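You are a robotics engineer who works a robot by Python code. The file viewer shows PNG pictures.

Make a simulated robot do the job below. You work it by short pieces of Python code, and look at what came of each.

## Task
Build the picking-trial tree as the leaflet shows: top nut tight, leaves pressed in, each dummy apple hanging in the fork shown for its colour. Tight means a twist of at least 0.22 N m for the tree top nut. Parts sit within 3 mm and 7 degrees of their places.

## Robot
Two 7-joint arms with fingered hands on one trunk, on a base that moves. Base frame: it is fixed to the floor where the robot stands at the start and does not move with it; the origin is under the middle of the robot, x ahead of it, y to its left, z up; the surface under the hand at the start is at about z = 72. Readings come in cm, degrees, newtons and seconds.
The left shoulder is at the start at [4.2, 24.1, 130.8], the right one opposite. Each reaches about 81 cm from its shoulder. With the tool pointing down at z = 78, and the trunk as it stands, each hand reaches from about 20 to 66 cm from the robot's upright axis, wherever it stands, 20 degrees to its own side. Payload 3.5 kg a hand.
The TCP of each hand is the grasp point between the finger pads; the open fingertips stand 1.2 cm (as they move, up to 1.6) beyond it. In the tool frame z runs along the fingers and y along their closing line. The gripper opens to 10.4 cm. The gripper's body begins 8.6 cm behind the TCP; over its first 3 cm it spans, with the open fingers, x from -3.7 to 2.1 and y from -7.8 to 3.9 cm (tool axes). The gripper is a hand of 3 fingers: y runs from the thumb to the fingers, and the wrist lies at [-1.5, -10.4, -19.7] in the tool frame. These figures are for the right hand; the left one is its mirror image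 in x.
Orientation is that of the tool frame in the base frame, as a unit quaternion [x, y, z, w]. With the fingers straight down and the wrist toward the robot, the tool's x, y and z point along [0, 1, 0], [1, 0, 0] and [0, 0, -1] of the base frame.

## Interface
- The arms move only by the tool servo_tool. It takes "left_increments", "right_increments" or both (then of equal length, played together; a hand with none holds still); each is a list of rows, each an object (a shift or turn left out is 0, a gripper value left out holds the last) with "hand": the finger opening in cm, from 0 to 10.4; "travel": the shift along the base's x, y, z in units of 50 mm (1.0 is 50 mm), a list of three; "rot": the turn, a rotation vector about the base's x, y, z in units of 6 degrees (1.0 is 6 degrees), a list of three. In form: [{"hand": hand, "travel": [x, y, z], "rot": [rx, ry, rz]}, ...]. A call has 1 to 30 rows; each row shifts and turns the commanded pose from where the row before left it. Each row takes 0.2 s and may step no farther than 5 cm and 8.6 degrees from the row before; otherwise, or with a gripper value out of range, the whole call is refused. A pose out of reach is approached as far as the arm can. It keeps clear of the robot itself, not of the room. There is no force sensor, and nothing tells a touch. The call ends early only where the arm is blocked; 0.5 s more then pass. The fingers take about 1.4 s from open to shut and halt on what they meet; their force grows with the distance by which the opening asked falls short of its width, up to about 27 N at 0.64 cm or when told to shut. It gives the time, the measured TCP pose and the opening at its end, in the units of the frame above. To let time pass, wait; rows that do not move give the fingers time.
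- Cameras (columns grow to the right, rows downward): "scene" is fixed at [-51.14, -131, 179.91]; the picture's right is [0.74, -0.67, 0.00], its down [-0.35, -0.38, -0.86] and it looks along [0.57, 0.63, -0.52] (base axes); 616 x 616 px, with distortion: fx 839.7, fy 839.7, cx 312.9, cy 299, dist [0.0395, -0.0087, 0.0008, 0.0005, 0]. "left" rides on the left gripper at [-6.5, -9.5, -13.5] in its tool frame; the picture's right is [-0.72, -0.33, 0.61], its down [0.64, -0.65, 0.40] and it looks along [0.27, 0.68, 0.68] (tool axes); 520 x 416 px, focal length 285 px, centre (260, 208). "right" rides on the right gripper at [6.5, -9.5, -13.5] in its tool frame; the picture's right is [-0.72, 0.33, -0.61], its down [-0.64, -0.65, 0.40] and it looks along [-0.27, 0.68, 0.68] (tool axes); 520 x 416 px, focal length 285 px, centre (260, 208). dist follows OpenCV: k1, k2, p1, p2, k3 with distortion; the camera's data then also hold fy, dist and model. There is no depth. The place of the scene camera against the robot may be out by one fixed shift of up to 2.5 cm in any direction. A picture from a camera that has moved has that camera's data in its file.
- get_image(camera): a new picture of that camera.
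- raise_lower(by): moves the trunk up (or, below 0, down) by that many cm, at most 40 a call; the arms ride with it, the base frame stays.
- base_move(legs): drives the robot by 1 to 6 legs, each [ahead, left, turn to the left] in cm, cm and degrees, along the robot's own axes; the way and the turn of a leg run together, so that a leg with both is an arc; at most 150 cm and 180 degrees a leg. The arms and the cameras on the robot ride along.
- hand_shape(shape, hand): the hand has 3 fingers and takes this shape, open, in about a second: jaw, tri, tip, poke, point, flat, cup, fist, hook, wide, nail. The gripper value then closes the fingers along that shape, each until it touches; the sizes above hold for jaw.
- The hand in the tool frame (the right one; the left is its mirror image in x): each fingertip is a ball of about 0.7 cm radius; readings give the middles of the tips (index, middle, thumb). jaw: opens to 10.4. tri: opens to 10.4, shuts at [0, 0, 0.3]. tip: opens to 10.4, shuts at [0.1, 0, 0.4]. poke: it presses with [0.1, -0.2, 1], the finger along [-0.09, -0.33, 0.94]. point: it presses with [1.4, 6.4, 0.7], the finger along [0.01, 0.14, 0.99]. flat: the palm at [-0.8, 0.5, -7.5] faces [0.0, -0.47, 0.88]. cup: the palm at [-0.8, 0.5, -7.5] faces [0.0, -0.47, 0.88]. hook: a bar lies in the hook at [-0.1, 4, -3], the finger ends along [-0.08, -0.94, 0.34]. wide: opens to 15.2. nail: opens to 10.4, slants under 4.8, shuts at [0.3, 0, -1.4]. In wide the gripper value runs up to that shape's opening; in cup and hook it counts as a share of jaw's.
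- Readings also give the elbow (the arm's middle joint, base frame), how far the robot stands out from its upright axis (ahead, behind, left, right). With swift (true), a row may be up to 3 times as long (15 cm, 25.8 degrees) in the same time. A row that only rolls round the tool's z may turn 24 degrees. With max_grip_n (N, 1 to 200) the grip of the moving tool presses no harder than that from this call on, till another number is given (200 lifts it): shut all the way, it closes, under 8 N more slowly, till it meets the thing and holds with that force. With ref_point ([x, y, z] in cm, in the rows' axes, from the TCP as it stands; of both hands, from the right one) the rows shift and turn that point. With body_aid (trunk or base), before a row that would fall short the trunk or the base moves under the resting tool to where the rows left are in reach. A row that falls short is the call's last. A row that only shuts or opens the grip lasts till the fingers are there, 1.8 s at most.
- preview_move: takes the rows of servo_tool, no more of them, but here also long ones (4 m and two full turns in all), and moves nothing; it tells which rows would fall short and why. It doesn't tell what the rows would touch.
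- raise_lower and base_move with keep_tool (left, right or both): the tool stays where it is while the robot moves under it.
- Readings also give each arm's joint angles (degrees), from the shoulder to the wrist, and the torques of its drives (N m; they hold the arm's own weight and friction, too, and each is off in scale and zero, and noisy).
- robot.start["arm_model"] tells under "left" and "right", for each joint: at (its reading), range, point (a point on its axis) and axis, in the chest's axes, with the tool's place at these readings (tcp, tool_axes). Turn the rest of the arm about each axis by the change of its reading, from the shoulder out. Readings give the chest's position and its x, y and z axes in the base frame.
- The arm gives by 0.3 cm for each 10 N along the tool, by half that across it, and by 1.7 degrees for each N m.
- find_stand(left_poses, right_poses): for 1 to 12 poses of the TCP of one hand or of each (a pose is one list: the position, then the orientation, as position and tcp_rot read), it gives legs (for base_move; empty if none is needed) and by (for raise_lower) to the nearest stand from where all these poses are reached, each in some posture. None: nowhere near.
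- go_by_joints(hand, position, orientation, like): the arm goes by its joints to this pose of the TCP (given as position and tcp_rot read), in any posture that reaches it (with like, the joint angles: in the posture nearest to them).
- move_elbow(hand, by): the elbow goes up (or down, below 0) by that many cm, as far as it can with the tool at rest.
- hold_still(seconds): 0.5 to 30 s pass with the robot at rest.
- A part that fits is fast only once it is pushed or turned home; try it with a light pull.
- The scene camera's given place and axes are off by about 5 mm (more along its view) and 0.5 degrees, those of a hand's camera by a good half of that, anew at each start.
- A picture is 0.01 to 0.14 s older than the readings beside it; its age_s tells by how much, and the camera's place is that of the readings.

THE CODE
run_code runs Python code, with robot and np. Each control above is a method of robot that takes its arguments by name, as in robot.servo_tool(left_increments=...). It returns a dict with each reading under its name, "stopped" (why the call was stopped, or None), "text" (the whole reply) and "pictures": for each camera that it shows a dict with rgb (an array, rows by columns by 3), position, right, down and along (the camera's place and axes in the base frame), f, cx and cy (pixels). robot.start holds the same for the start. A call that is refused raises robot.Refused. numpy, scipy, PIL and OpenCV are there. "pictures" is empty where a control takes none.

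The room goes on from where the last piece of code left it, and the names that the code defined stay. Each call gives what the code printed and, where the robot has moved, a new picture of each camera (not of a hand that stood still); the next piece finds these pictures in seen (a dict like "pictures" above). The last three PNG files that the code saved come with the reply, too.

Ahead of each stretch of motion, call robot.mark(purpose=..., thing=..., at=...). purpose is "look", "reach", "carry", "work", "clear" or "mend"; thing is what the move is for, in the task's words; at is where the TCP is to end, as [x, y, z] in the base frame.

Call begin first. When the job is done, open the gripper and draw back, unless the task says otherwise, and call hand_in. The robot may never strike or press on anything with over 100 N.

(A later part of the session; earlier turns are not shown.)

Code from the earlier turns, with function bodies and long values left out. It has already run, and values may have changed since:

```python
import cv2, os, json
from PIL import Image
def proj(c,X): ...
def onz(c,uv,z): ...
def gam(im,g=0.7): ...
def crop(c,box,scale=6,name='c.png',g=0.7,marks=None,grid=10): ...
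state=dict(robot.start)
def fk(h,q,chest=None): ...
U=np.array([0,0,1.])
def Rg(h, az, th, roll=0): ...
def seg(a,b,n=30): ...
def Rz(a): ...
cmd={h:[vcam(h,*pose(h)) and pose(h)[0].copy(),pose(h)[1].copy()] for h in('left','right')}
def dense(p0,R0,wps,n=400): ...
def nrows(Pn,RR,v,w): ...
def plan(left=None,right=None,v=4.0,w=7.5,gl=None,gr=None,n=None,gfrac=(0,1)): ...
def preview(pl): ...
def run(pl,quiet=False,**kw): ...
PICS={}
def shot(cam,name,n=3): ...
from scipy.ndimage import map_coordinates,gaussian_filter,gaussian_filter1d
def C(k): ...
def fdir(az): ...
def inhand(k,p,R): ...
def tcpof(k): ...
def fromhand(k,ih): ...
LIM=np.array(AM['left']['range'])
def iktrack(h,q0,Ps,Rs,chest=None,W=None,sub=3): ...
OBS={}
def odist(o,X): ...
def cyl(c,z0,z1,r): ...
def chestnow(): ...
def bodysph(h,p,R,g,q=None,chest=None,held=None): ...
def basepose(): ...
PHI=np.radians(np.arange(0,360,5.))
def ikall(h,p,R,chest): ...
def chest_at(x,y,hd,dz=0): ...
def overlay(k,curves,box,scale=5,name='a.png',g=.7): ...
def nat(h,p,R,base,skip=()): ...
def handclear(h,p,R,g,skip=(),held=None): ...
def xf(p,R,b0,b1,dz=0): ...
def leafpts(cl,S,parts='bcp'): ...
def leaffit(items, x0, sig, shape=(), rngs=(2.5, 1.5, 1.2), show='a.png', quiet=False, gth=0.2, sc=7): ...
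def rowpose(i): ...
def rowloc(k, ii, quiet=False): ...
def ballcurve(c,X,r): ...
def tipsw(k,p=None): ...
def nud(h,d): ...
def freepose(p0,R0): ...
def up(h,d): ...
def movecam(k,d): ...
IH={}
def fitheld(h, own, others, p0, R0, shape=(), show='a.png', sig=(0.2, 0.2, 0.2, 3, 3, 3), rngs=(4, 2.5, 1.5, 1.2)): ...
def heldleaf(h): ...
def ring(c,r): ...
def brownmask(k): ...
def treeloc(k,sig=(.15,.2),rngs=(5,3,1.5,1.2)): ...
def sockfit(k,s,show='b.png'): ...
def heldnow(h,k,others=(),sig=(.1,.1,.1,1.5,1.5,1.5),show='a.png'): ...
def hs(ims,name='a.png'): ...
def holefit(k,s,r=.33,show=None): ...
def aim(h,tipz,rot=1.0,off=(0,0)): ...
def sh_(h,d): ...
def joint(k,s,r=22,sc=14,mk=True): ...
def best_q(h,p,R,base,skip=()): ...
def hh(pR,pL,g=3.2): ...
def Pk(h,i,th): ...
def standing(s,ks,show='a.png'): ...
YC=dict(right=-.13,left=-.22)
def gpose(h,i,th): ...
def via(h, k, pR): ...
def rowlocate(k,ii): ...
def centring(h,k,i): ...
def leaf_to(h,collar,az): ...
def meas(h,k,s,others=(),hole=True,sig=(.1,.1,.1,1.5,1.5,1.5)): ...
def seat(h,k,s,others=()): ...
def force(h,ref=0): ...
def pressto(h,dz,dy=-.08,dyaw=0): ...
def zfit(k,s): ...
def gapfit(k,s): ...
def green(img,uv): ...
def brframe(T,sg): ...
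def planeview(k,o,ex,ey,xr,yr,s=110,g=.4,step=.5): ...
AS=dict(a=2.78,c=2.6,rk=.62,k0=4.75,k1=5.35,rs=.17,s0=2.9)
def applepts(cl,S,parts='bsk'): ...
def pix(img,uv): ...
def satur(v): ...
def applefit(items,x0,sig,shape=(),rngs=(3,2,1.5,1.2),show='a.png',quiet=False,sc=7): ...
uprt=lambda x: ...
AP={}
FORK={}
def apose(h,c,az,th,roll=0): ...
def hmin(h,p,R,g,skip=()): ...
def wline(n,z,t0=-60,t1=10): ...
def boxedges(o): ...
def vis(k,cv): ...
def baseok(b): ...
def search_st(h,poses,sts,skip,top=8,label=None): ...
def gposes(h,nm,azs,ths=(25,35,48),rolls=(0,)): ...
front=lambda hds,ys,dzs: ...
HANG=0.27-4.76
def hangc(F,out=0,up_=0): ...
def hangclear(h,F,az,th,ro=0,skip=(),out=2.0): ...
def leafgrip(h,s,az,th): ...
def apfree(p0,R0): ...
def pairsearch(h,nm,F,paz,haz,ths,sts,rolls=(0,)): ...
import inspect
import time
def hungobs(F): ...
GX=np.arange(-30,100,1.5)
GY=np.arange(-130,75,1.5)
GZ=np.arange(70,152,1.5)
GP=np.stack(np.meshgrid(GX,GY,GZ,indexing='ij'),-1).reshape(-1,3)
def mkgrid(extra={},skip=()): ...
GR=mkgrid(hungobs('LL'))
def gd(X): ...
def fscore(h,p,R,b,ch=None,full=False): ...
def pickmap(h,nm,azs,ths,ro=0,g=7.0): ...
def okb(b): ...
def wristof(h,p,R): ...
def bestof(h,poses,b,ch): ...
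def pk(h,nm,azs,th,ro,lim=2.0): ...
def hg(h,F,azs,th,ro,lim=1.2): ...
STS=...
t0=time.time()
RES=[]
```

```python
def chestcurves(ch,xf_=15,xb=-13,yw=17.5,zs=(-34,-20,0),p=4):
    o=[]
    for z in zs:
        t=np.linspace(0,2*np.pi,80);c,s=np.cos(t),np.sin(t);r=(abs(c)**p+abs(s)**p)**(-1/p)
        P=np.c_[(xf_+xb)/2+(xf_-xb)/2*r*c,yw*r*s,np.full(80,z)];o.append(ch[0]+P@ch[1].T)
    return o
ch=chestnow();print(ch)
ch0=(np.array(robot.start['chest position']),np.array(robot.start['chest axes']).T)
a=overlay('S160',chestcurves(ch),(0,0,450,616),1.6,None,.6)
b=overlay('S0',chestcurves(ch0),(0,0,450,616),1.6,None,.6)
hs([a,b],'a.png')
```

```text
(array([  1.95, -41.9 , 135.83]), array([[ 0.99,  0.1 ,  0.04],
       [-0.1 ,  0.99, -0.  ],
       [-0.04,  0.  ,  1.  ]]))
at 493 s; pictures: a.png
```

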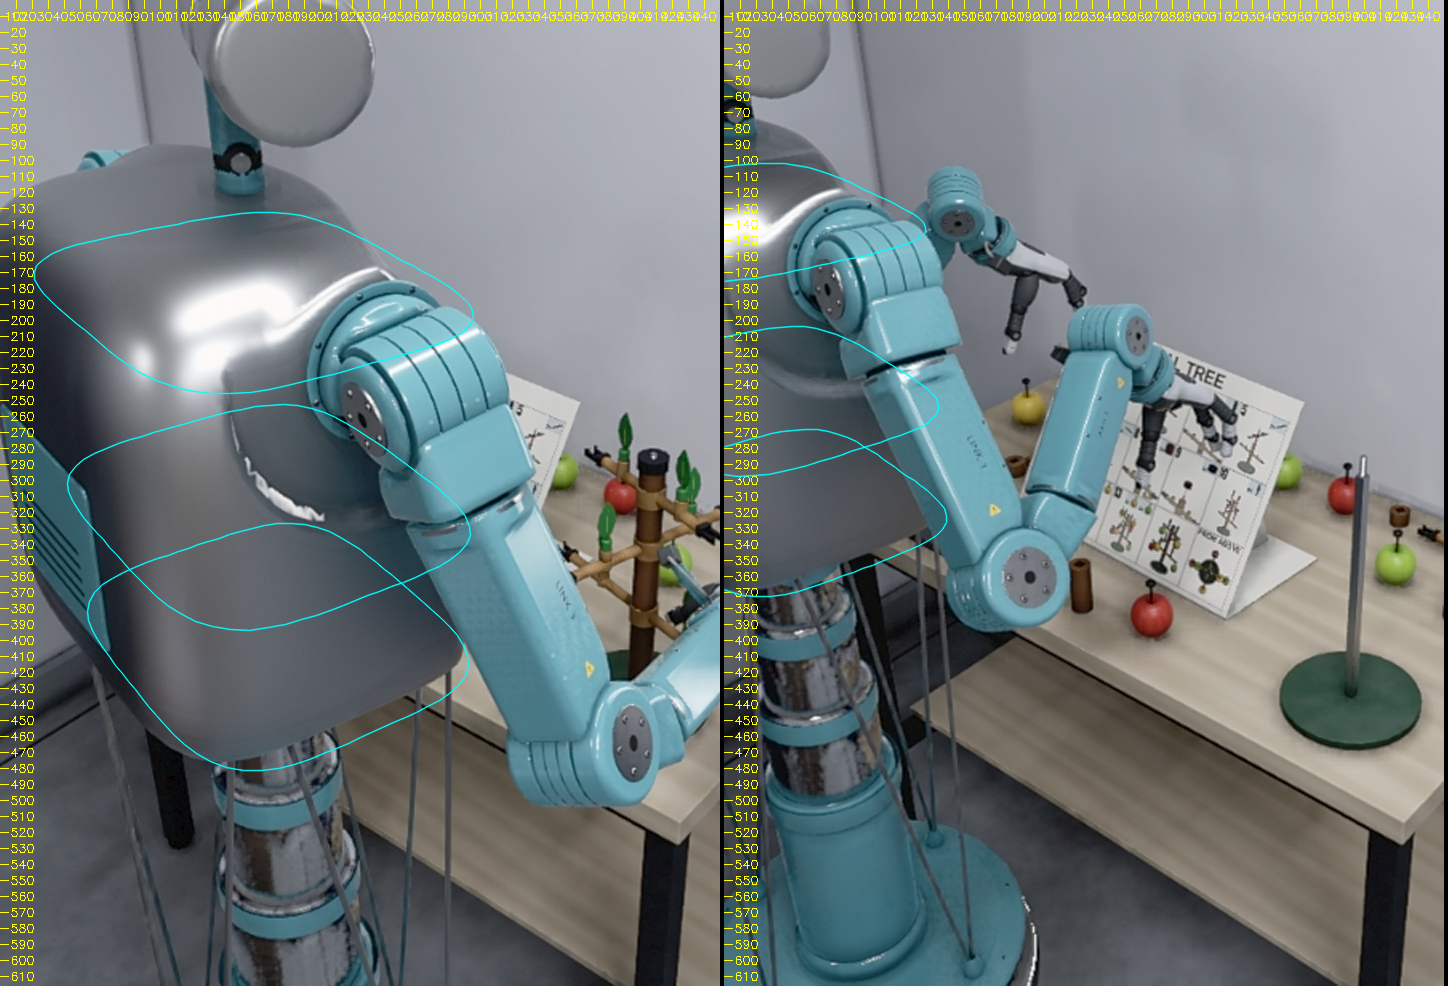

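```python
def chestpts(ch):
    return np.vstack(chestcurves(ch,15.3,-15,17.6,zs=(-35,-28,-21,-14,-7,0)))
def chestclear(b):
    X=chestpts(chest_at(*b));d={k:float(odist(o,X).min()) for k,o in OBS.items()};k=min(d,key=d.get);return round(d[k],1),k
def heldA(h,R):
    s=1 if h=='right' else -1;c=np.array([-0.2*s,YC[h],0.15]);u=R.T@U
    return np.array([[*c,2.85],[*(c+u*3.6),.3],[*(c+u*5.0),.66]])
def sample(p0,R0,wps,v=3.0,w=7):
    Pn,RR=dense(p0,R0,wps);c=nrows(Pn,RR,v,w);N=max(1,int(np.ceil(c[-1])));idx=np.round(np.interp(np.linspace(0,c[-1],N+1),c,np.arange(len(c)))).astype(int)
    return Pn[idx],RR[idx].as_matrix()
def simseq(h,start,q0,segs,ch,verbose=True,lim=3.0):
    # segs: (label,wps,gap,held,skip)
    p,R=start;q=np.array(q0,float);worstm=99;worstc=99;info=[]
    for lab,wps,g,held,skip in segs:
        Ps,Rs=sample(p,R,wps);o=iktrack(h,q,Ps,Rs,ch,sub=2);best={};mg=99;err=0;bc=99
        for P_,R_,(q,e) in zip(Ps[1:],Rs[1:],o):
            X,r,nm=bodysph(h,P_,R_,g,q,ch,held);nm=np.array(nm);mg=min(mg,np.minimum(q-LIM[:,0],LIM[:,1]-q).min());err=max(err,e)
            for k,ob in OBS.items():
                if k in skip: continue
                d=odist(ob,X)-r
                if k=='table': d=d+1.5
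                j=d.argmin()
                if d[j]<best.get(k,(lim,))[0]: best[k]=(round(float(d[j]),1),str(nm[j]))
            Xl=(X[nm!='upper']-ch[0])@ch[1];rr=r[nm!='upper'];dd=odist(('box',np.array([0,0,-14.]),np.eye(3),np.array([8,10.5,14.])),Xl)-7-rr;bc=min(bc,dd.min())
        p,R=Ps[-1],Rs[-1];worstm=min(worstm,mg);worstc=min([worstc]+[v[0] for v in best.values()])
        info.append((lab,q.round().astype(int).tolist(),'mg',round(mg),'err',round(err,1),'E',fk(h,q,ch)[2][3].round().astype(int).tolist(),'body',round(float(bc),1),best))
        if verbose: print('  ',*info[-1])
    return q,(p,R),info
OBS.update(hungobs('LL'))
def g1seq(azp,azh,th,ro=0):
    h='right';pp,Rp=apose(h,AP['green1'],azp,th,ro);ph,Rh=apose(h,hangc('LR',2,.75),azh,th,ro);Hd=heldA(h,Rp);sk=('green1','green1_s')
    return [('hover',[(np.array([62,-66,82.]),Rp),(pp-fdir(azp-15)*7+U*3,Rp)],8,None,()),('pick',[(pp,Rp)],8,None,sk),
      ('carry',[(pp+U*2.5-fdir(azp-15)*1.5,Rp),(np.array([66,-55,79.]),Rp),(np.array([55,-69,81.]),Rg(h,(azp+azh)/2,th,ro)),(ph-fdir(82.7)*2.5+[1,0,0],Rh),(ph,Rh)],4.8,Hd,sk+('t1',)),
      ('hang',[apose(h,hangc('LR',0,.75),azh,th,ro)],4.8,None,sk)]
for b,azp,azh,th in [((6,-55,35,-15),115,120,55),((8,-52,25,-15),112,120,55),((8,-58,35,-12),115,120,55),((9,-60,30,-12),115,115,55),((9,-62,35,-10),112,115,55)]:
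    print(b,okb(b),chestclear(b),azp,azh,th);ch=chest_at(*b);st=(np.array([50,-76,88.]),Rg('right',105,55));s=nat('right',*st,b);print('  start',s)
    simseq('right',st,s[1],g1seq(azp,azh,th),ch)
```

```text
(6, -55, 35, -15) True (8.2, 't2') 115 120 55
  start (18, array([-48.,  22.,  59., 117., 115., -64.,  -8.]))
   hover [27, 31, -11, 74, 84, -43, 6] mg 22 err 0.0 E [44, -77, 91] body 16.7 {}
   pick [33, 22, -16, 64, 80, -38, 3] mg 45 err 0.0 E [44, -71, 91] body 13.7 {'t1': (1.1, 'upper'), 'table': (2.4, 'hand')}
   carry [-46, 24, 37, 122, 108, -56, -17] mg 20 err 0.0 E [17, -93, 99] body 14.9 {'t2': (1.7, 'hand')}
   hang [-45, 25, 34, 124, 105, -54, -13] mg 20 err 0.0 E [18, -93, 98] body 15.6 {'t1': (2.2, 'hand')}
(8, -52, 25, -15) True (6.2, 't2') 112 120 55
  start (28, array([-38.,  28.,  54., 116., 110., -69.,  -5.]))
   hover [30, 22, -13, 75, 75, -47, 8] mg 31 err 0.0 E [41, -75, 90] body 13.3 {'t2': (2.4, 'hand')}
   pick [35, 13, -17, 64, 71, -40, 5] mg 36 err 0.0 E [42, -69, 90] body 10.3 {'t1': (-0.7, 'fore'), 't2': (2.5, 'hand'), 'table': (2.4, 'hand')}
   carry [-38, 29, 32, 121, 103, -62, -13] mg 23 err 0.0 E [17, -92, 96] body 11.3 {'t2': (1.3, 'hand')}
   hang [-36, 29, 29, 123, 100, -60, -10] mg 21 err 0.0 E [17, -92, 96] body 14.7 {'t1': (2.2, 'hand')}
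(8, -58, 35, -12) True (8.3, 't2') 115 120 55
  start (24, array([-41.,  14.,  55., 120., 104., -67.,  -6.]))
   hover [26, 18, 0, 67, 72, -48, -1] mg 28 err 0.0 E [43, -74, 92] body 11.3 {}
   pick [33, 10, -3, 54, 71, -41, -8] mg 33 err 0.0 E [43, -69, 93] body 9.2 {'t1': (1.6, 'upper'), 'table': (2.4, 'hand')}
   carry [-39, 14, 33, 121, 95, -62, -15] mg 23 err 0.0 E [17, -92, 97] body 9.7 {'t2': (1.7, 'hand')}
   hang [-37, 14, 30, 123, 91, -60, -12] mg 21 err 0.0 E [17, -91, 97] body 9.7 {'t1': (2.2, 'hand')}
(9, -60, 30, -12) True (8.8, 't2') 115 115 55
  start (20, array([-45.,  23.,  44., 124., 103., -54.,  -3.]))
   hover [33, 16, -14, 62, 75, -42, 1] mg 24 err 0.0 E [44, -76, 93] body 11.4 {}
   pick [41, 6, -15, 43, 78, -36, -11] mg 29 err 0.0 E [45, -70, 95] body 9.2 {'table': (2.4, 'hand')}
   carry [-41, 25, 19, 126, 91, -43, -7] mg 18 err 0.0 E [18, -98, 99] body 9.9 {'t2': (1.7, 'hand')}
   hang [-39, 25, 15, 127, 86, -42, -2] mg 17 err 0.0 E [19, -98, 98] body 10.2 {'t1': (2.3, 'hand')}
(9, -62, 35, -10) True (10.4, 't2') 112 115 55
  start (21, array([-43.,  14.,  45., 123.,  99., -58.,  -5.]))
   hover [27, 12, -3, 63, 68, -41, 0] mg 24 err 0.0 E [42, -76, 94] body 9.0 {'t2': (2.4, 'hand')}
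   pick [38, 4, -4, 42, 72, -33, -14] mg 27 err 0.0 E [44, -69, 96] body 8.0 {'t2': (2.5, 'hand'), 'table': (2.4, 'hand')}
   carry [-40, 13, 23, 123, 87, -50, -11] mg 21 err 0.0 E [16, -95, 99] body 8.0 {'t2': (1.3, 'hand')}
   hang [-38, 12, 20, 124, 83, -48, -8] mg 20 err 0.0 E [17, -95, 98] body 8.6 {'t1': (2.3, 'hand')}
at 493 s; pictures: none, as the robot has not moved
```

```python
def swivels(h,p,R,ch,step=2,q6max=60):
    o=ikall(h,p,R,ch)
    if o is None: return []
    q,mg,E,S,W=o;return [(q[i],E[i],mg[i]) for i in range(0,len(q),step) if mg[i]>8 and q[i,5]<q6max and q[i,2]<70 and E[i,2]<S[2]+4]
def armonly(h,start,q0,wpsl,ch):
    p,R=start;q=np.array(q0,float);mg=99;cl=99;err=0;ends=[]
    for wps in wpsl:
        Ps,Rs=sample(p,R,wps,v=5,w=10);o=iktrack(h,q,Ps,Rs,ch,sub=1)
        for q,e in o:
            pts=fk(h,q,ch)[2];A=np.vstack([seg(pts[1],pts[3],7),seg(pts[3],pts[5],8)]);r=np.r_[[5.5]*6,6.2,6.2,[4.6]*7]
            cl=min(cl,(gd(A)-r)[:-2].min());mg=min(mg,np.minimum(q-LIM[:,0],LIM[:,1]-q).min());err=max(err,e)
        p,R=Ps[-1],Rs[-1];ends.append(q.round().astype(int).tolist())
    return round(float(mg)),round(float(cl),1),round(err,1),ends
t0=time.time()
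for b,azp,azh,th in [((6,-55,35,-15),115,120,55),((8,-58,35,-12),115,120,55),((8,-58,45,-10),118,125,55),((10,-62,45,-8),118,125,55),((9,-54,35,-10),118,125,55)]:
    ch=chest_at(*b);st=(np.array([54,-72,86.]),Rg('right',112,55));W=[s[1] for s in g1seq(azp,azh,th)];print(b,okb(b),chestclear(b))
    for q,E,mg in swivels('right',*st,ch,3):
        if E[2]>ch[0][2]-24: print('  ',q.round(0),E.round(0),armonly('right',st,q,W,ch))
print(time.time()-t0)
```

```text
(6, -55, 35, -15) True (8.2, 't2')
   [-43.  35.  48. 110. 117. -58. -10.] [ 23. -96. 100.] (13, 2.8, np.float64(0.0), [[28, 36, -19, 74, 91, -38, 6], [35, 27, -24, 64, 86, -33, 4], [-53, 33, 34, 122, 117, -46, -22], [-52, 35, 31, 124, 114, -42, -18]])
   [-32.  28.  52. 110. 106. -70.  -5.] [ 23. -92.  95.] (20, -0.1, np.float64(0.0), [[26, 27, -4, 74, 79, -48, 5], [32, 18, -9, 64, 74, -42, 2], [-43, 21, 39, 122, 105, -62, -15], [-41, 21, 36, 124, 101, -59, -12]])
   [  76.  114. -120.  110.   19.   36.  105.] [ 35. -99. 118.] (7, 5.3, np.float64(0.0), [[78, 53, -113, 74, 49, 19, 98], [72, 41, -107, 64, 53, 15, 93], [80, 108, -137, 122, 33, 29, 75], [84, 106, -140, 124, 37, 25, 72]])
   [  97.  120. -130.  110.   -8.   35.  127.] [  31. -100.  114.] (0, 4.6, np.float64(10.3), [[88, 49, -132, 74, 70, 26, 87], [81, 37, -126, 64, 77, 23, 82], [97, 116, -147, 122, 7, 25, 98], [101, 115, -147, 124, 8, 21, 97]])
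   [ 113.  128. -134.  110.  -32.   39.  147.] [  28. -100.  110.] (0, 6.2, np.float64(32.9), [[51, 53, -69, 74, -30, 15, 157], [53, 41, -72, 64, -32, 12, 157], [-27, 105, -50, 122, 68, 52, 47], [-26, 104, -47, 124, 71, 47, 46]])
   [-54.  43.  46. 110. 130. -47. -19.] [ 25. -98. 105.] (3, 5.9, np.float64(0.0), [[34, 45, -37, 74, 107, -27, 3], [40, 34, -42, 64, 103, -24, 3], [-63, 45, 31, 122, 135, -34, -36], [-62, 48, 28, 124, 134, -29, -34]])
(8, -58, 35, -12) True (8.3, 't2')
   [-41.  33.  40. 113. 110. -53. -10.] [ 24. -98. 101.] (17, 3.6, np.float64(0.0), [[28, 27, -16, 67, 85, -38, 2], [35, 17, -19, 54, 84, -33, -5], [-49, 31, 24, 121, 108, -42, -20], [-47, 33, 21, 123, 105, -38, -16]])
   [-32.  24.  45. 113. 101. -66.  -6.] [ 23. -94.  97.] (21, 1.9, np.float64(0.0), [[26, 19, -2, 67, 74, -47, 0], [34, 11, -6, 54, 73, -40, -7], [-41, 17, 31, 121, 97, -58, -15], [-39, 18, 28, 123, 94, -56, -12]])
   [  49.  103. -106.  113.   48.   36.   77.] [  42. -100.  121.] (21, 5.4, np.float64(0.0), [[64, 47, -97, 67, 34, 14, 105], [62, 33, -96, 54, 35, 14, 105], [33, 92, -102, 121, 66, 36, 45], [34, 91, -101, 123, 70, 33, 41]])
   [  86.  110. -133.  113.   24.   29.   96.] [  38. -102.  118.] (0, 4.3, np.float64(3.5), [[82, 41, -132, 67, 79, 27, 81], [75, 28, -129, 54, 81, 26, 83], [84, 96, -147, 122, 60, 32, 49], [81, 91, -147, 123, 69, 32, 41]])
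   [-51.  42.  37. 113. 123. -42. -18.] [  26. -101.  106.] (10, 5.7, np.float64(0.0), [[32, 35, -33, 67, 100, -28, 1], [38, 23, -35, 54, 98, -26, -5], [-56, 44, 19, 121, 125, -29, -32], [-53, 47, 15, 123, 123, -24, -28]])
(8, -58, 45, -10) True (8.0, 't2')
   [-54.  26.  45. 108. 123. -50. -24.] [ 25. -96. 106.] (10, 5.1, np.float64(0.0), [[18, 37, -12, 67, 103, -35, -9], [26, 27, -17, 56, 99, -31, -13], [-56, 26, 29, 114, 121, -45, -36], [-55, 27, 26, 116, 118, -42, -32]])
   [-44.  19.  51. 108. 111. -61. -17.] [ 23. -93. 102.] (17, 3.3, np.float64(0.0), [[17, 28, 2, 67, 88, -44, -8], [25, 20, -2, 56, 85, -39, -13], [-49, 15, 36, 114, 108, -58, -28], [-47, 16, 33, 116, 105, -55, -25]])
   [-34.  12.  58. 108. 101. -73. -13.] [ 23. -89.  98.] (26, 1.8, np.float64(0.0), [[19, 20, 15, 67, 76, -53, -9], [26, 13, 11, 56, 73, -47, -15], [-40, 5, 44, 114, 99, -72, -25], [-39, 5, 42, 116, 96, -70, -22]])
   [ -29.  104.  -62.  108. -104.  -69. -123.] [ 54. -89. 124.] (0, 5.7, np.float64(1.4), [[44, 56, -75, 67, -164, -19, -64], [47, 43, -77, 56, -164, -17, -66], [-17, 92, -67, 115, -114, -52, -137], [-15, 91, -65, 116, -112, -48, -138]])
   [  24.  102. -104.  108.   65.   57.   62.] [ 50. -93. 124.] (28, 5.5, np.float64(0.0), [[52, 57, -88, 67, 33, 20, 104], [52, 44, -87, 56, 34, 18, 102], [9, 92, -92, 115, 65, 51, 44], [11, 91, -90, 116, 68, 47, 42]])
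   [  63.  108. -133.  108.   52.   47.   70.] [ 45. -96. 123.] (9, 4.8, np.float64(0.0), [[70, 54, -120, 67, 66, 29, 86], [66, 42, -116, 56, 70, 27, 84], [56, 93, -138, 115, 64, 49, 45], [57, 91, -137, 116, 67, 46, 43]])
(10, -62, 45, -8) True (9.4, 't2')
   [-52.  24.  38. 113. 116. -43. -21.] [  26. -100.  107.] (13, 5.2, np.float64(0.0), [[21, 29, -13, 63, 96, -33, -9], [30, 19, -14, 47, 96, -31, -19], [-53, 25, 20, 116, 113, -39, -33], [-51, 27, 17, 117, 110, -35, -29]])
   [-44.  15.  44. 113. 105. -56. -15.] [ 24. -96. 103.] (19, 3.8, np.float64(0.0), [[20, 21, 2, 63, 83, -42, -9], [30, 13, -1, 47, 83, -37, -19], [-47, 13, 28, 116, 102, -52, -27], [-45, 14, 25, 117, 98, -49, -23]])
   [-34.   7.  51. 113.  96. -68. -13.] [ 23. -92.  99.] (25, 2.3, np.float64(0.0), [[21, 14, 14, 63, 72, -50, -12], [30, 8, 12, 47, 72, -42, -21], [-40, 2, 36, 116, 93, -66, -25], [-38, 2, 34, 117, 89, -65, -22]])
   [ 11.  97. -91. 113.  74.  54.  52.] [ 53. -96. 124.] (27, 5.5, np.float64(0.0), [[49, 49, -84, 63, 33, 17, 101], [51, 34, -86, 47, 33, 18, 102], [-5, 85, -74, 116, 72, 44, 35], [-4, 83, -72, 117, 75, 40, 33]])
(9, -54, 35, -10) True (6.4, 't2')
   [-44.  32.  41. 105. 117. -56. -20.] [ 24. -95. 104.] (17, 3.4, np.float64(0.0), [[26, 29, -14, 62, 95, -42, -11], [32, 19, -17, 51, 93, -38, -16], [-49, 32, 27, 112, 116, -51, -32], [-48, 33, 24, 114, 114, -48, -29]])
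   [-35.  24.  47. 105. 106. -68. -15.] [ 23. -91. 100.] (24, 2.3, np.float64(0.0), [[25, 22, -1, 62, 83, -50, -11], [31, 14, -4, 51, 81, -44, -17], [-42, 20, 33, 112, 105, -65, -26], [-40, 20, 31, 114, 102, -62, -23]])
   [ -39.  107.  -44.  105. -110.  -63. -117.] [ 51. -90. 124.] (0, 13.5, np.float64(34.1), [[-66, 145, 10, 82, -79, -51, -106], [-66, 147, 13, 82, -70, -52, -112], [-64, 97, -15, 112, -120, -48, -130], [-66, 93, -6, 114, -123, -40, -128]])
   [  1. 101. -74. 105.  58.  52.  69.] [ 46. -94. 124.] (30, 5.4, np.float64(0.0), [[47, 47, -73, 62, -11, 22, 135], [49, 34, -73, 51, -12, 20, 133], [-24, 92, -50, 112, 53, 43, 55], [-23, 90, -48, 114, 54, 38, 54]])
   [  59.  103. -121.  105.   42.   43.   80.] [ 42. -97. 122.] (26, 4.8, np.float64(0.0), [[66, 47, -110, 62, 42, 26, 101], [63, 34, -107, 51, 45, 24, 100], [48, 92, -121, 112, 50, 41, 57], [49, 90, -120, 114, 53, 38, 54]])
   [-53.  41.  37. 105. 131. -46. -29.] [ 26. -97. 108.] (10, 4.3, np.float64(0.0), [[29, 36, -29, 62, 110, -35, -14], [35, 25, -31, 51, 108, -32, -18], [-56, 44, 21, 112, 132, -40, -43], [-54, 45, 18, 114, 131, -36, -40]])
3.7089715003967285
at 493 s; pictures: none, as the robot has not moved
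```

```python
for k in hungobs('LL'): OBS.pop(k)
print(IH['left'])
def ihpose(h,c,az,R0=None,ih=None):
    # hand pose that puts the held apple's centre at c, turned about the vertical to hand azimuth az
    ih=IH[h] if ih is None else ih
    R=Rz(az-AZ0[h])@RH0[h];return np.array(c,float)-R@ih[0],R
AZ0={'left':262};RH0={'left':cmd['left'][1].copy()}
for az in (240,250,262,275,290,300):
    print(az,[ (o,dx,handclear('left',*ihpose('left',hangc('LL',o,.75)+[dx,0,0],az),4.8,skip=('t1',))) for o,dx in((0,0),(2,0),(2.6,-1.5),(3.5,-4))])
Hd=heldA('left',cmd['left'][1])
p0,R0=cmd['left']
for az in (262,275):
    wl_=[(p0+[-.2,-.3,2.5],R0),ihpose('left',hangc('LL',4.0,0.3)+[-6.5,0,0],(262+az)/2),ihpose('left',hangc('LL',2.5,.75)+[-1.2,0,0],az)]
    simseq('left',cmd['left'],state['left_joint angles'],[('carry',wl_,4.8,Hd,()),('in',[ihpose('left',hangc('LL',0,.75),az)],4.8,None,())],chestnow())
S1=(8,-58,35,-12);b0=basepose()
pr,Rr=xf(np.array([54,-72,103.]),Rg('right',112,55),S1,b0);print(pr)
wr=[(cmd['right'][0]-fdir(82.7)*4.5+U*1.5,cmd['right'][1]),(np.array([40.,-70,96.5]),Rg('right',80,52)),(pr,Rr)]
simseq('right',cmd['right'],state['right_joint angles'],[('out',wr,3.2,None,())],chestnow())
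```

```text
(array([ 0.26, -0.09,  0.13]), array([[ 0.12,  0.92, -0.37],
       [ 0.99, -0.09,  0.12],
       [ 0.07, -0.38, -0.92]]))
240 [(0, 0, {}), (2, 0, {'leaflet': 1.9}), (2.6, -1.5, {'leaflet': 2.7}), (3.5, -4, {})]
250 [(0, 0, {}), (2, 0, {'leaflet': 2.2}), (2.6, -1.5, {'leaflet': 2.5}), (3.5, -4, {})]
262 [(0, 0, {}), (2, 0, {'leaflet': 2.0}), (2.6, -1.5, {'leaflet': 2.1}), (3.5, -4, {'leaflet': 2.6})]
275 [(0, 0, {}), (2, 0, {'leaflet': 1.7}), (2.6, -1.5, {'leaflet': 1.6}), (3.5, -4, {'leaflet': 2.3})]
290 [(0, 0, {}), (2, 0, {'leaflet': 1.3}), (2.6, -1.5, {'leaflet': 1.5}), (3.5, -4, {'leaflet': 2.2})]
300 [(0, 0, {}), (2, 0, {'leaflet': 1.3}), (2.6, -1.5, {'leaflet': 1.4}), (3.5, -4, {'leaflet': 2.4})]
   carry [5, 16, -23, 82, 20, -29, 25] mg 39 err 0.0 E [11, -11, 107] body 7.8 {'t1': (0.2, 'hand'), 'leaflet': (2.1, 'hand')}
   in [7, 12, -23, 79, 17, -29, 25] mg 35 err 0.0 E [12, -13, 106] body 5.7 {'t1': (2.0, 'hand')}
   carry [-1, 2, -10, 84, 1, -31, 30] mg 25 err 0.0 E [7, -18, 105] body 1.0 {'t1': (0.6, 'held'), 'leaflet': (1.6, 'hand')}
   in [1, -2, -10, 81, -3, -31, 30] mg 21 err 0.0 E [8, -20, 106] body -1.1 {'t1': (1.9, 'hand')}
[ 26.29 -82.6  103.  ]
   out [-45, 42, 34, 110, 114, -45, -9] mg 21 err 0.0 E [-15, -86, 120] body 13.3 {'lfLm': (1.5, 'hand')}
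at 493 s; pictures: none, as the robot has not moved
```

```python
def minc(h,p,R,g,held,keys):
    X,r,nm=bodysph(h,p,R,g,held=held);return {k:round(float((odist(OBS[k],X)-r).min()),1) for k in keys}
for az in (245,255):
  for dx in (-9,-7,-5,-4,-3,-2,-1,0):
    best=[]
    for o in np.arange(2,7,.5):
        for u in (-3,-2,-1,0,.75):
            d=minc('left',*ihpose('left',hangc('LL',o,u)+[dx,0,0],az),4.8,Hd,('t1','leaflet','leaffoot','strut','t3'));best.append((min(d.values()),o,u))
    best.sort(reverse=True);print(az,dx,best[:3],[b for b in best if b[2]==.75][0],[b for b in best if b[2]==0][0])
```

```text
245 -9 [(4.6, np.float64(6.5), 0.75), (4.5, np.float64(6.5), 0), (4.3, np.float64(6.0), 0.75)] (4.6, np.float64(6.5), 0.75) (4.5, np.float64(6.5), 0)
245 -7 [(3.3, np.float64(6.5), 0.75), (3.0, np.float64(6.0), 0), (2.9, np.float64(6.5), 0)] (3.3, np.float64(6.5), 0.75) (3.0, np.float64(6.0), 0)
245 -5 [(2.0, np.float64(6.0), 0.75), (1.8, np.float64(5.5), 0), (1.7, np.float64(6.5), 0.75)] (2.0, np.float64(6.0), 0.75) (1.8, np.float64(5.5), 0)
245 -4 [(1.5, np.float64(5.5), 0.75), (1.4, np.float64(6.0), 0.75), (1.4, np.float64(5.5), 0)] (1.5, np.float64(5.5), 0.75) (1.4, np.float64(5.5), 0)
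245 -3 [(1.3, np.float64(5.0), 0), (1.2, np.float64(5.0), 0.75), (1.2, np.float64(4.5), -1)] (1.2, np.float64(5.0), 0.75) (1.3, np.float64(5.0), 0)
245 -2 [(1.3, np.float64(4.5), 0.75), (1.1, np.float64(4.5), 0), (1.1, np.float64(4.0), 0)] (1.3, np.float64(4.5), 0.75) (1.1, np.float64(4.5), 0)
245 -1 [(1.3, np.float64(3.5), 0), (1.2, np.float64(4.0), 0.75), (1.1, np.float64(3.5), 0.75)] (1.2, np.float64(4.0), 0.75) (1.3, np.float64(3.5), 0)
245 0 [(1.0, np.float64(3.5), 0.75), (0.9, np.float64(3.0), 0), (0.8, np.float64(3.0), -1)] (1.0, np.float64(3.5), 0.75) (0.9, np.float64(3.0), 0)
255 -9 [(4.8, np.float64(6.5), 0.75), (4.6, np.float64(6.0), 0), (4.5, np.float64(6.0), 0.75)] (4.8, np.float64(6.5), 0.75) (4.6, np.float64(6.0), 0)
255 -7 [(3.3, np.float64(6.0), 0.75), (3.1, np.float64(6.5), 0.75), (3.0, np.float64(5.5), 0)] (3.3, np.float64(6.0), 0.75) (3.0, np.float64(5.5), 0)
255 -5 [(2.0, np.float64(5.5), 0.75), (1.9, np.float64(5.0), 0), (1.7, np.float64(6.0), 0.75)] (2.0, np.float64(5.5), 0.75) (1.9, np.float64(5.0), 0)
255 -4 [(1.6, np.float64(5.0), 0.75), (1.4, np.float64(5.5), 0.75), (1.4, np.float64(5.0), 0)] (1.6, np.float64(5.0), 0.75) (1.4, np.float64(5.0), 0)
255 -3 [(1.4, np.float64(4.5), 0.75), (1.4, np.float64(4.0), -1), (1.2, np.float64(4.5), 0)] (1.4, np.float64(4.5), 0.75) (1.2, np.float64(4.5), 0)
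255 -2 [(1.4, np.float64(4.0), 0.75), (1.3, np.float64(3.5), 0), (1.2, np.float64(3.5), -1)] (1.4, np.float64(4.0), 0.75) (1.3, np.float64(3.5), 0)
255 -1 [(1.1, np.float64(3.5), 0), (1.0, np.float64(3.5), 0.75), (1.0, np.float64(3.0), 0)] (1.0, np.float64(3.5), 0.75) (1.1, np.float64(3.5), 0)
255 0 [(0.9, np.float64(2.0), -3), (0.8, np.float64(3.5), 0.75), (0.8, np.float64(3.0), 0)] (0.8, np.float64(3.5), 0.75) (0.8, np.float64(3.0), 0)
at 493 s; pictures: none, as the robot has not moved
```

```python
AZ=253
wl_=[(p0+[-.1,-.2,2.2],R0),(np.array([39.2,-24.6,80.3]),Rz(-4)@R0),ihpose('left',hangc('LL',5.3,.75)+[-4.7,0,0],AZ)]
simseq('left',cmd['left'],state['left_joint angles'],[('carry',wl_,4.8,Hd,())],chestnow())
pl=plan(left=wl_,right=wr,v=3.5,w=7);print(len(pl['left']['rows']));print(pl['right']['P'][:6].round(1));preview(pl)
robot.mark(purpose='carry',thing='red dummy apple to the lowest left fork',at=[float(x) for x in wl_[-1][0]])
run(pl,max_grip_n=15)
shot('left','L161');shot('scene','S161');Image.fromarray(cv2.resize(gam(PICS['L161']['rgb'],.7),None,fx=2.5,fy=2.5,interpolation=cv2.INTER_CUBIC)).save('a.png')
```

```text
carry [6, 32, -36, 85, 35, -22, 23] mg 54 err 0.0 E [12, -4, 109] body 13.6 {'leaflet': (2.0, 'hand'), 't1': (1.8, 'hand')}
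13
[[ 45.5 -56.8  90.5]
 [ 45.4 -57.9  90.8]
 [ 45.2 -59.9  91.5]
 [ 44.5 -62.8  92.7]
 [ 43.2 -65.5  94. ]
 [ 41.5 -67.9  95.4]]
every row is in reach
left fingertips at the last pose, as now bent (base frame): [[46.8, -30.7, 82.2], [47.3, -29.2, 81.6], [40.9, -28.6, 81.3]]
right fingertips at the last pose, as now bent (base frame): [[28.5, -82.5, 103.3], [28.3, -83.5, 101.7], [23.9, -81.4, 102.8]]
left read [ 44.   -29.33  82.02] read-cmd [-0.01 -0.06  0.16] rot err [ 0.29 -0.08  0.21] gap 4.78 q [6.0, 31.1, -35.6, 85.0, 34.5, -22.5, 22.4] elbow [11.69, -4.56, 109.39]
right read [ 26.13 -82.43 103.02] read-cmd [-0.16  0.17  0.02] rot err [0.3  0.26 0.25] gap 3.39 q [-44.8, 41.5, 33.4, 109.3, 113.4, -45.4, -8.6] elbow [-14.46, -85.52, 119.63]
at 496 s; pictures: scene, right, left, a.png
```

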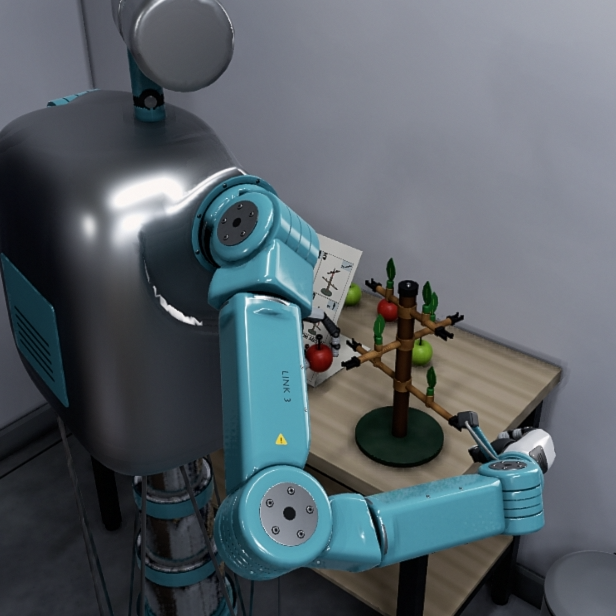

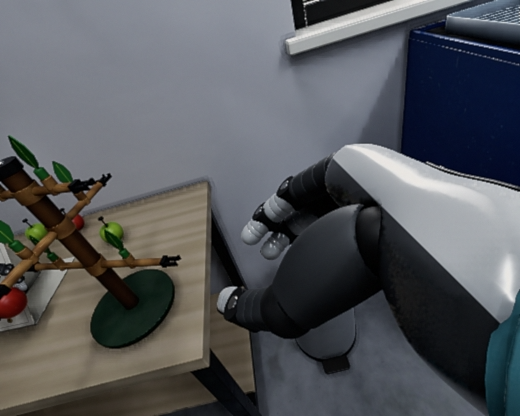

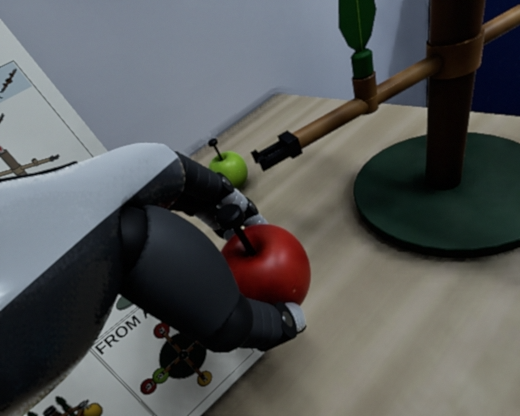

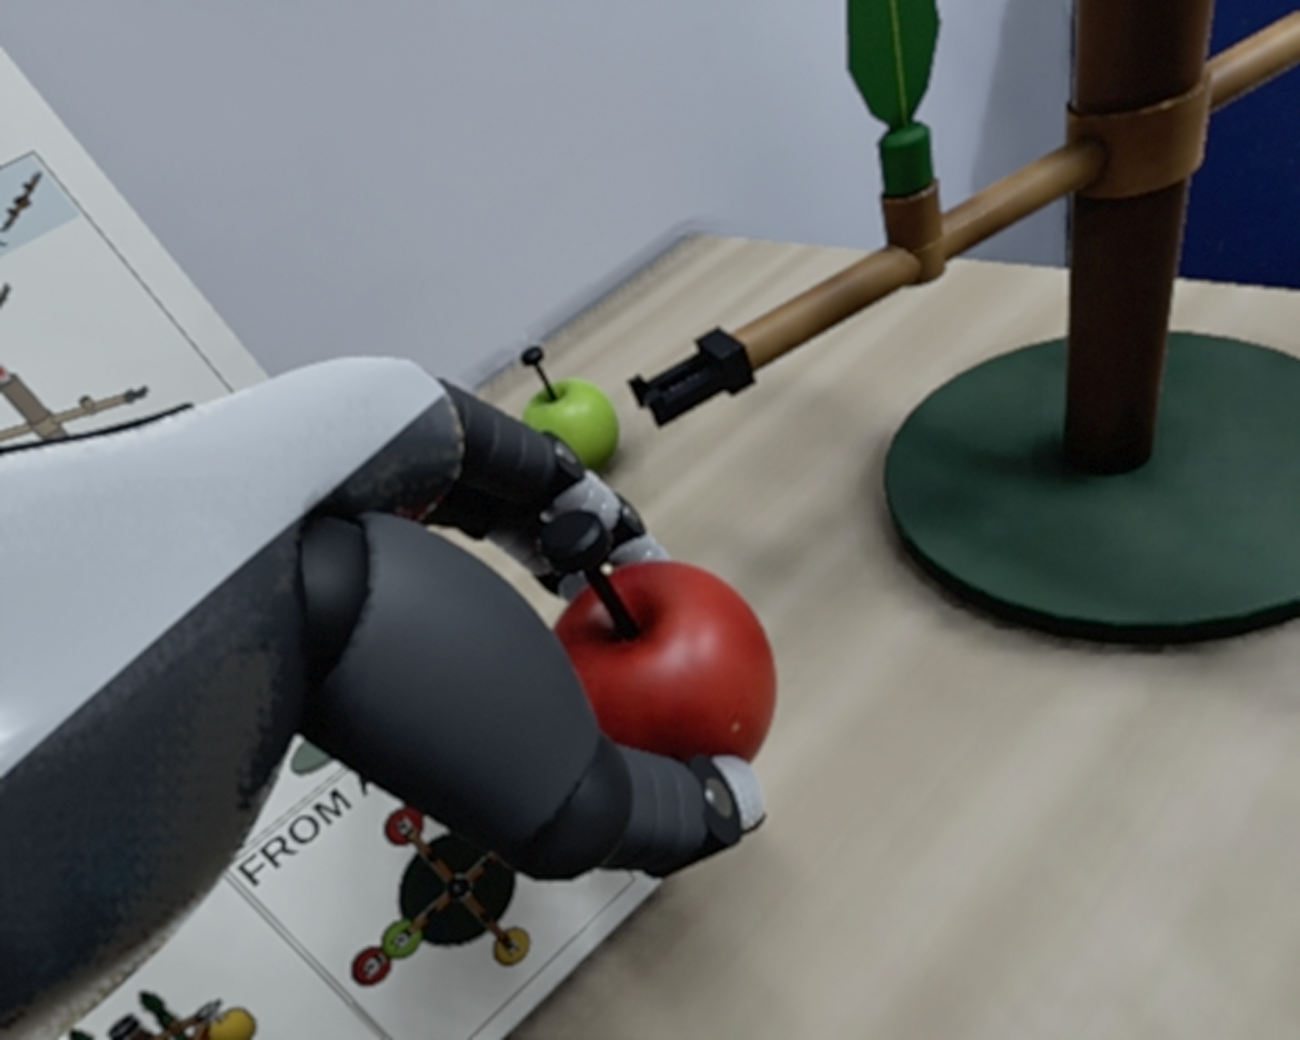

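```python
def forkframe(F):
    s,az=FORK[F];o=-fdir(az);return s,np.c_[o,np.cross(U,o),U]   # x outward, y lateral, z up
def forkwire(F):
    s,R=forkframe(F);W=[]
    def bx(x0,x1,y0,y1,z0,z1):
        for z in(z0,z1): W.append([(x0,y0,z),(x1,y0,z),(x1,y1,z),(x0,y1,z),(x0,y0,z)])
        for x in(x0,x1):
            for y in(y0,y1): W.append([(x,y,z0),(x,y,z1)])
    for sg in(1,-1): bx(-.87,1.3,sg*.3,sg*.65,-.25,.27)
    bx(-1.5,-.87,-.65,.65,-.6,.6)
    return [s+np.array(w)@R.T for w in W]
def relF(F,p,R):
    s,Rf=forkframe(F);k0=p+R[:,2]*AS['k0'];st=p+R[:,2]*((s[2]-p[2])/R[2,2])
    print(F,'stem at fork level (out,lat)',(Rf.T@(st-s))[:2].round(2),'knob underside over prongs',round(k0[2]-s[2]-.27,2),'tilt (out,lat) deg',np.degrees((Rf.T@R[:,2])[:2]).round(1));return Rf.T@(st-s),k0[2]-s[2]-.27
treeloc('L161');k='L161';print(tcpof(k)[0],cmd['left'][0])
p,R=fromhand(k,IH['left']);x=applefit([(k,apfree(p,R),'bsk')],[0]*5,[.1,.1,.1,2,2],show='a.png')
pa,Ra=apfree(p,R)(x);relF('LL',pa,Ra)
u=proj(C(k),FORK['LL'][0]);hs([overlay(k,forkwire('LL'),(u[0]-35,u[1]-30,u[0]+35,u[1]+30),10,None,.45),overlay(k,[],(u[0]-35,u[1]-30,u[0]+35,u[1]+30),10,None,.45)],'b.png')
shot('right','R161')
for z in (0,15,30): print(z,onz(C('R161'),(336,368),z),onz(C('R161'),(326,358),z),onz(C('R161'),(298,335),z),onz(C('R161'),(356,325),z))
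```

```text
locate L161 [ 0.07 -0.    0.22 -0.02  0.03  0.09] [23, 39, 0, 0, 9] med 0.15
[ 44.   -29.42  81.72] [ 44.01 -29.27  81.86]
apple [-0.094, 0.034, 0.088, 0.091, -0.375] sd [0.044, 0.019, 0.047, 0.213, 0.443] {} [('L161', 47, 0.29)]
LL stem at fork level (out,lat) [4.58 4.82] knob underside over prongs 0.7 tilt (out,lat) deg [0.1 1.2]
0 [ 58.65 -86.25   0.  ] [ 62.47 -83.21   0.  ] [ 72.52 -73.35   0.  ] [ 74.06 -97.2    0.  ]
15 [ 52.96 -86.3   15.  ] [ 56.3  -83.65  15.  ] [ 65.04 -75.06  15.  ] [ 66.39 -95.84  15.  ]
30 [ 47.28 -86.34  30.  ] [ 50.12 -84.09  30.  ] [ 57.57 -76.77  30.  ] [ 58.72 -94.47  30.  ]
at 496 s; pictures: a.png, b.png
```

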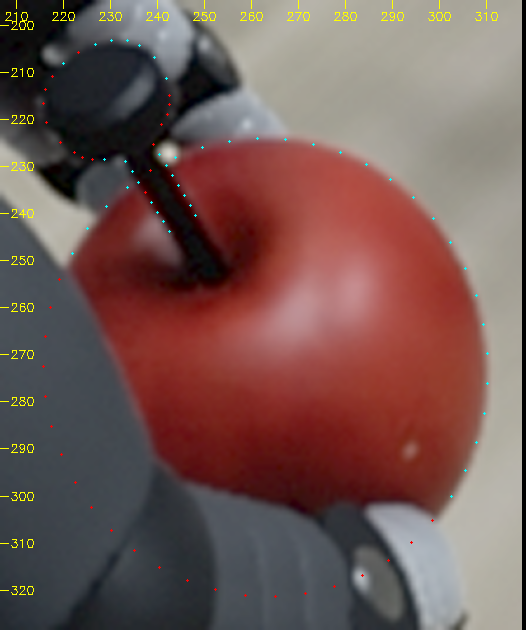

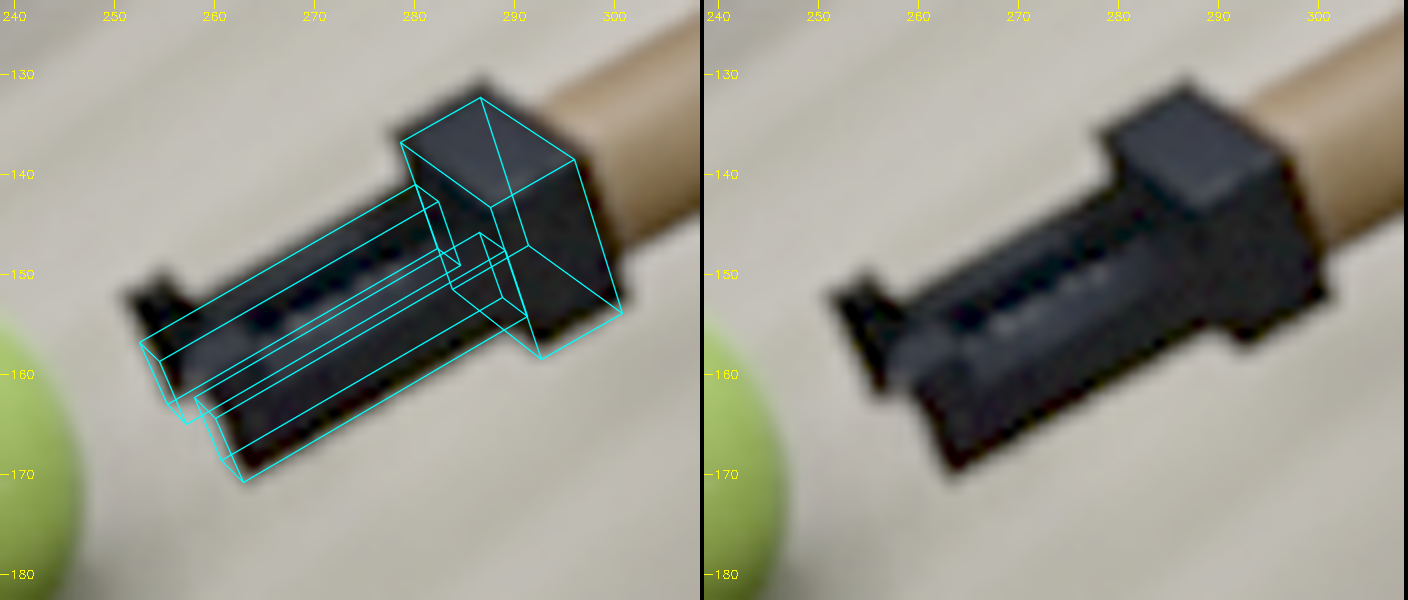

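```python
def cF(F,out,lat,up_): s,Rf=forkframe(F);return s+Rf@np.array([out,lat,HANG+up_])
def mvapple(h,pa,c,R=None): return (cmd[h][0]+c-pa,cmd[h][1])
print(cF('LL',4.58,4.82,.7),pa)
wl_=[mvapple('left',pa,cF('LL',*a)) for a in((3.9,2.3,.75),(3.15,.7,.75),(2.1,0,.75))]
simseq('left',cmd['left'],state['left_joint angles'],[('in',wl_,4.8,Hd,())],chestnow())
run(plan(left=wl_,v=1.5))
shot('left','L162');shot('right','R162');shot('scene','S162');k='L162';treeloc(k);print(tcpof(k)[0],cmd['left'][0])
IH['left']=inhand('L161',pa,Ra)
p,R=fromhand(k,IH['left']);x=applefit([(k,apfree(p,R),'bsk')],[0]*5,[.05,.05,.05,1,1],show='a.png')
pa,Ra=apfree(p,R)(x);relF('LL',pa,Ra)
u=proj(C(k),FORK['LL'][0]);hs([overlay(k,forkwire('LL'),(u[0]-55,u[1]-40,u[0]+35,u[1]+50),8,None,.4),overlay(k,[],(u[0]-55,u[1]-40,u[0]+35,u[1]+50),8,None,.4)],'b.png')
```

```text
[ 43.83 -29.18  81.59] [ 43.9  -29.19  81.59]
   in [15, 26, -39, 75, 37, -23, 20] mg 49 err 0.0 E [16, -8, 109] body 12.1 {'leaflet': (1.3, 'hand'), 't1': (0.3, 'held')}
left read [ 48.41 -32.49  82.01] read-cmd [ 0.01 -0.17  0.1 ] rot err [ 0.29 -0.08  0.21] gap 4.78 q [15.1, 25.3, -38.8, 75.3, 36.4, -23.5, 20.4] elbow [15.77, -7.47, 109.3]
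locate L162 [ 0.16  0.11 -0.05 -0.12  0.22  0.19] [32, 0, 0, 7] med 0.26
[ 48.23 -32.43  81.82] [ 48.4  -32.32  81.91]
apple [-0.037, 0.025, 0.023, 0.162, -0.114] sd [0.03, 0.016, 0.031, 0.215, 0.377] {} [('L162', 40, 0.26)]
LL stem at fork level (out,lat) [2.14 0.31] knob underside over prongs 0.82 tilt (out,lat) deg [-0.   1.4]
at 498 s; pictures: scene, left, a.png, b.png
```

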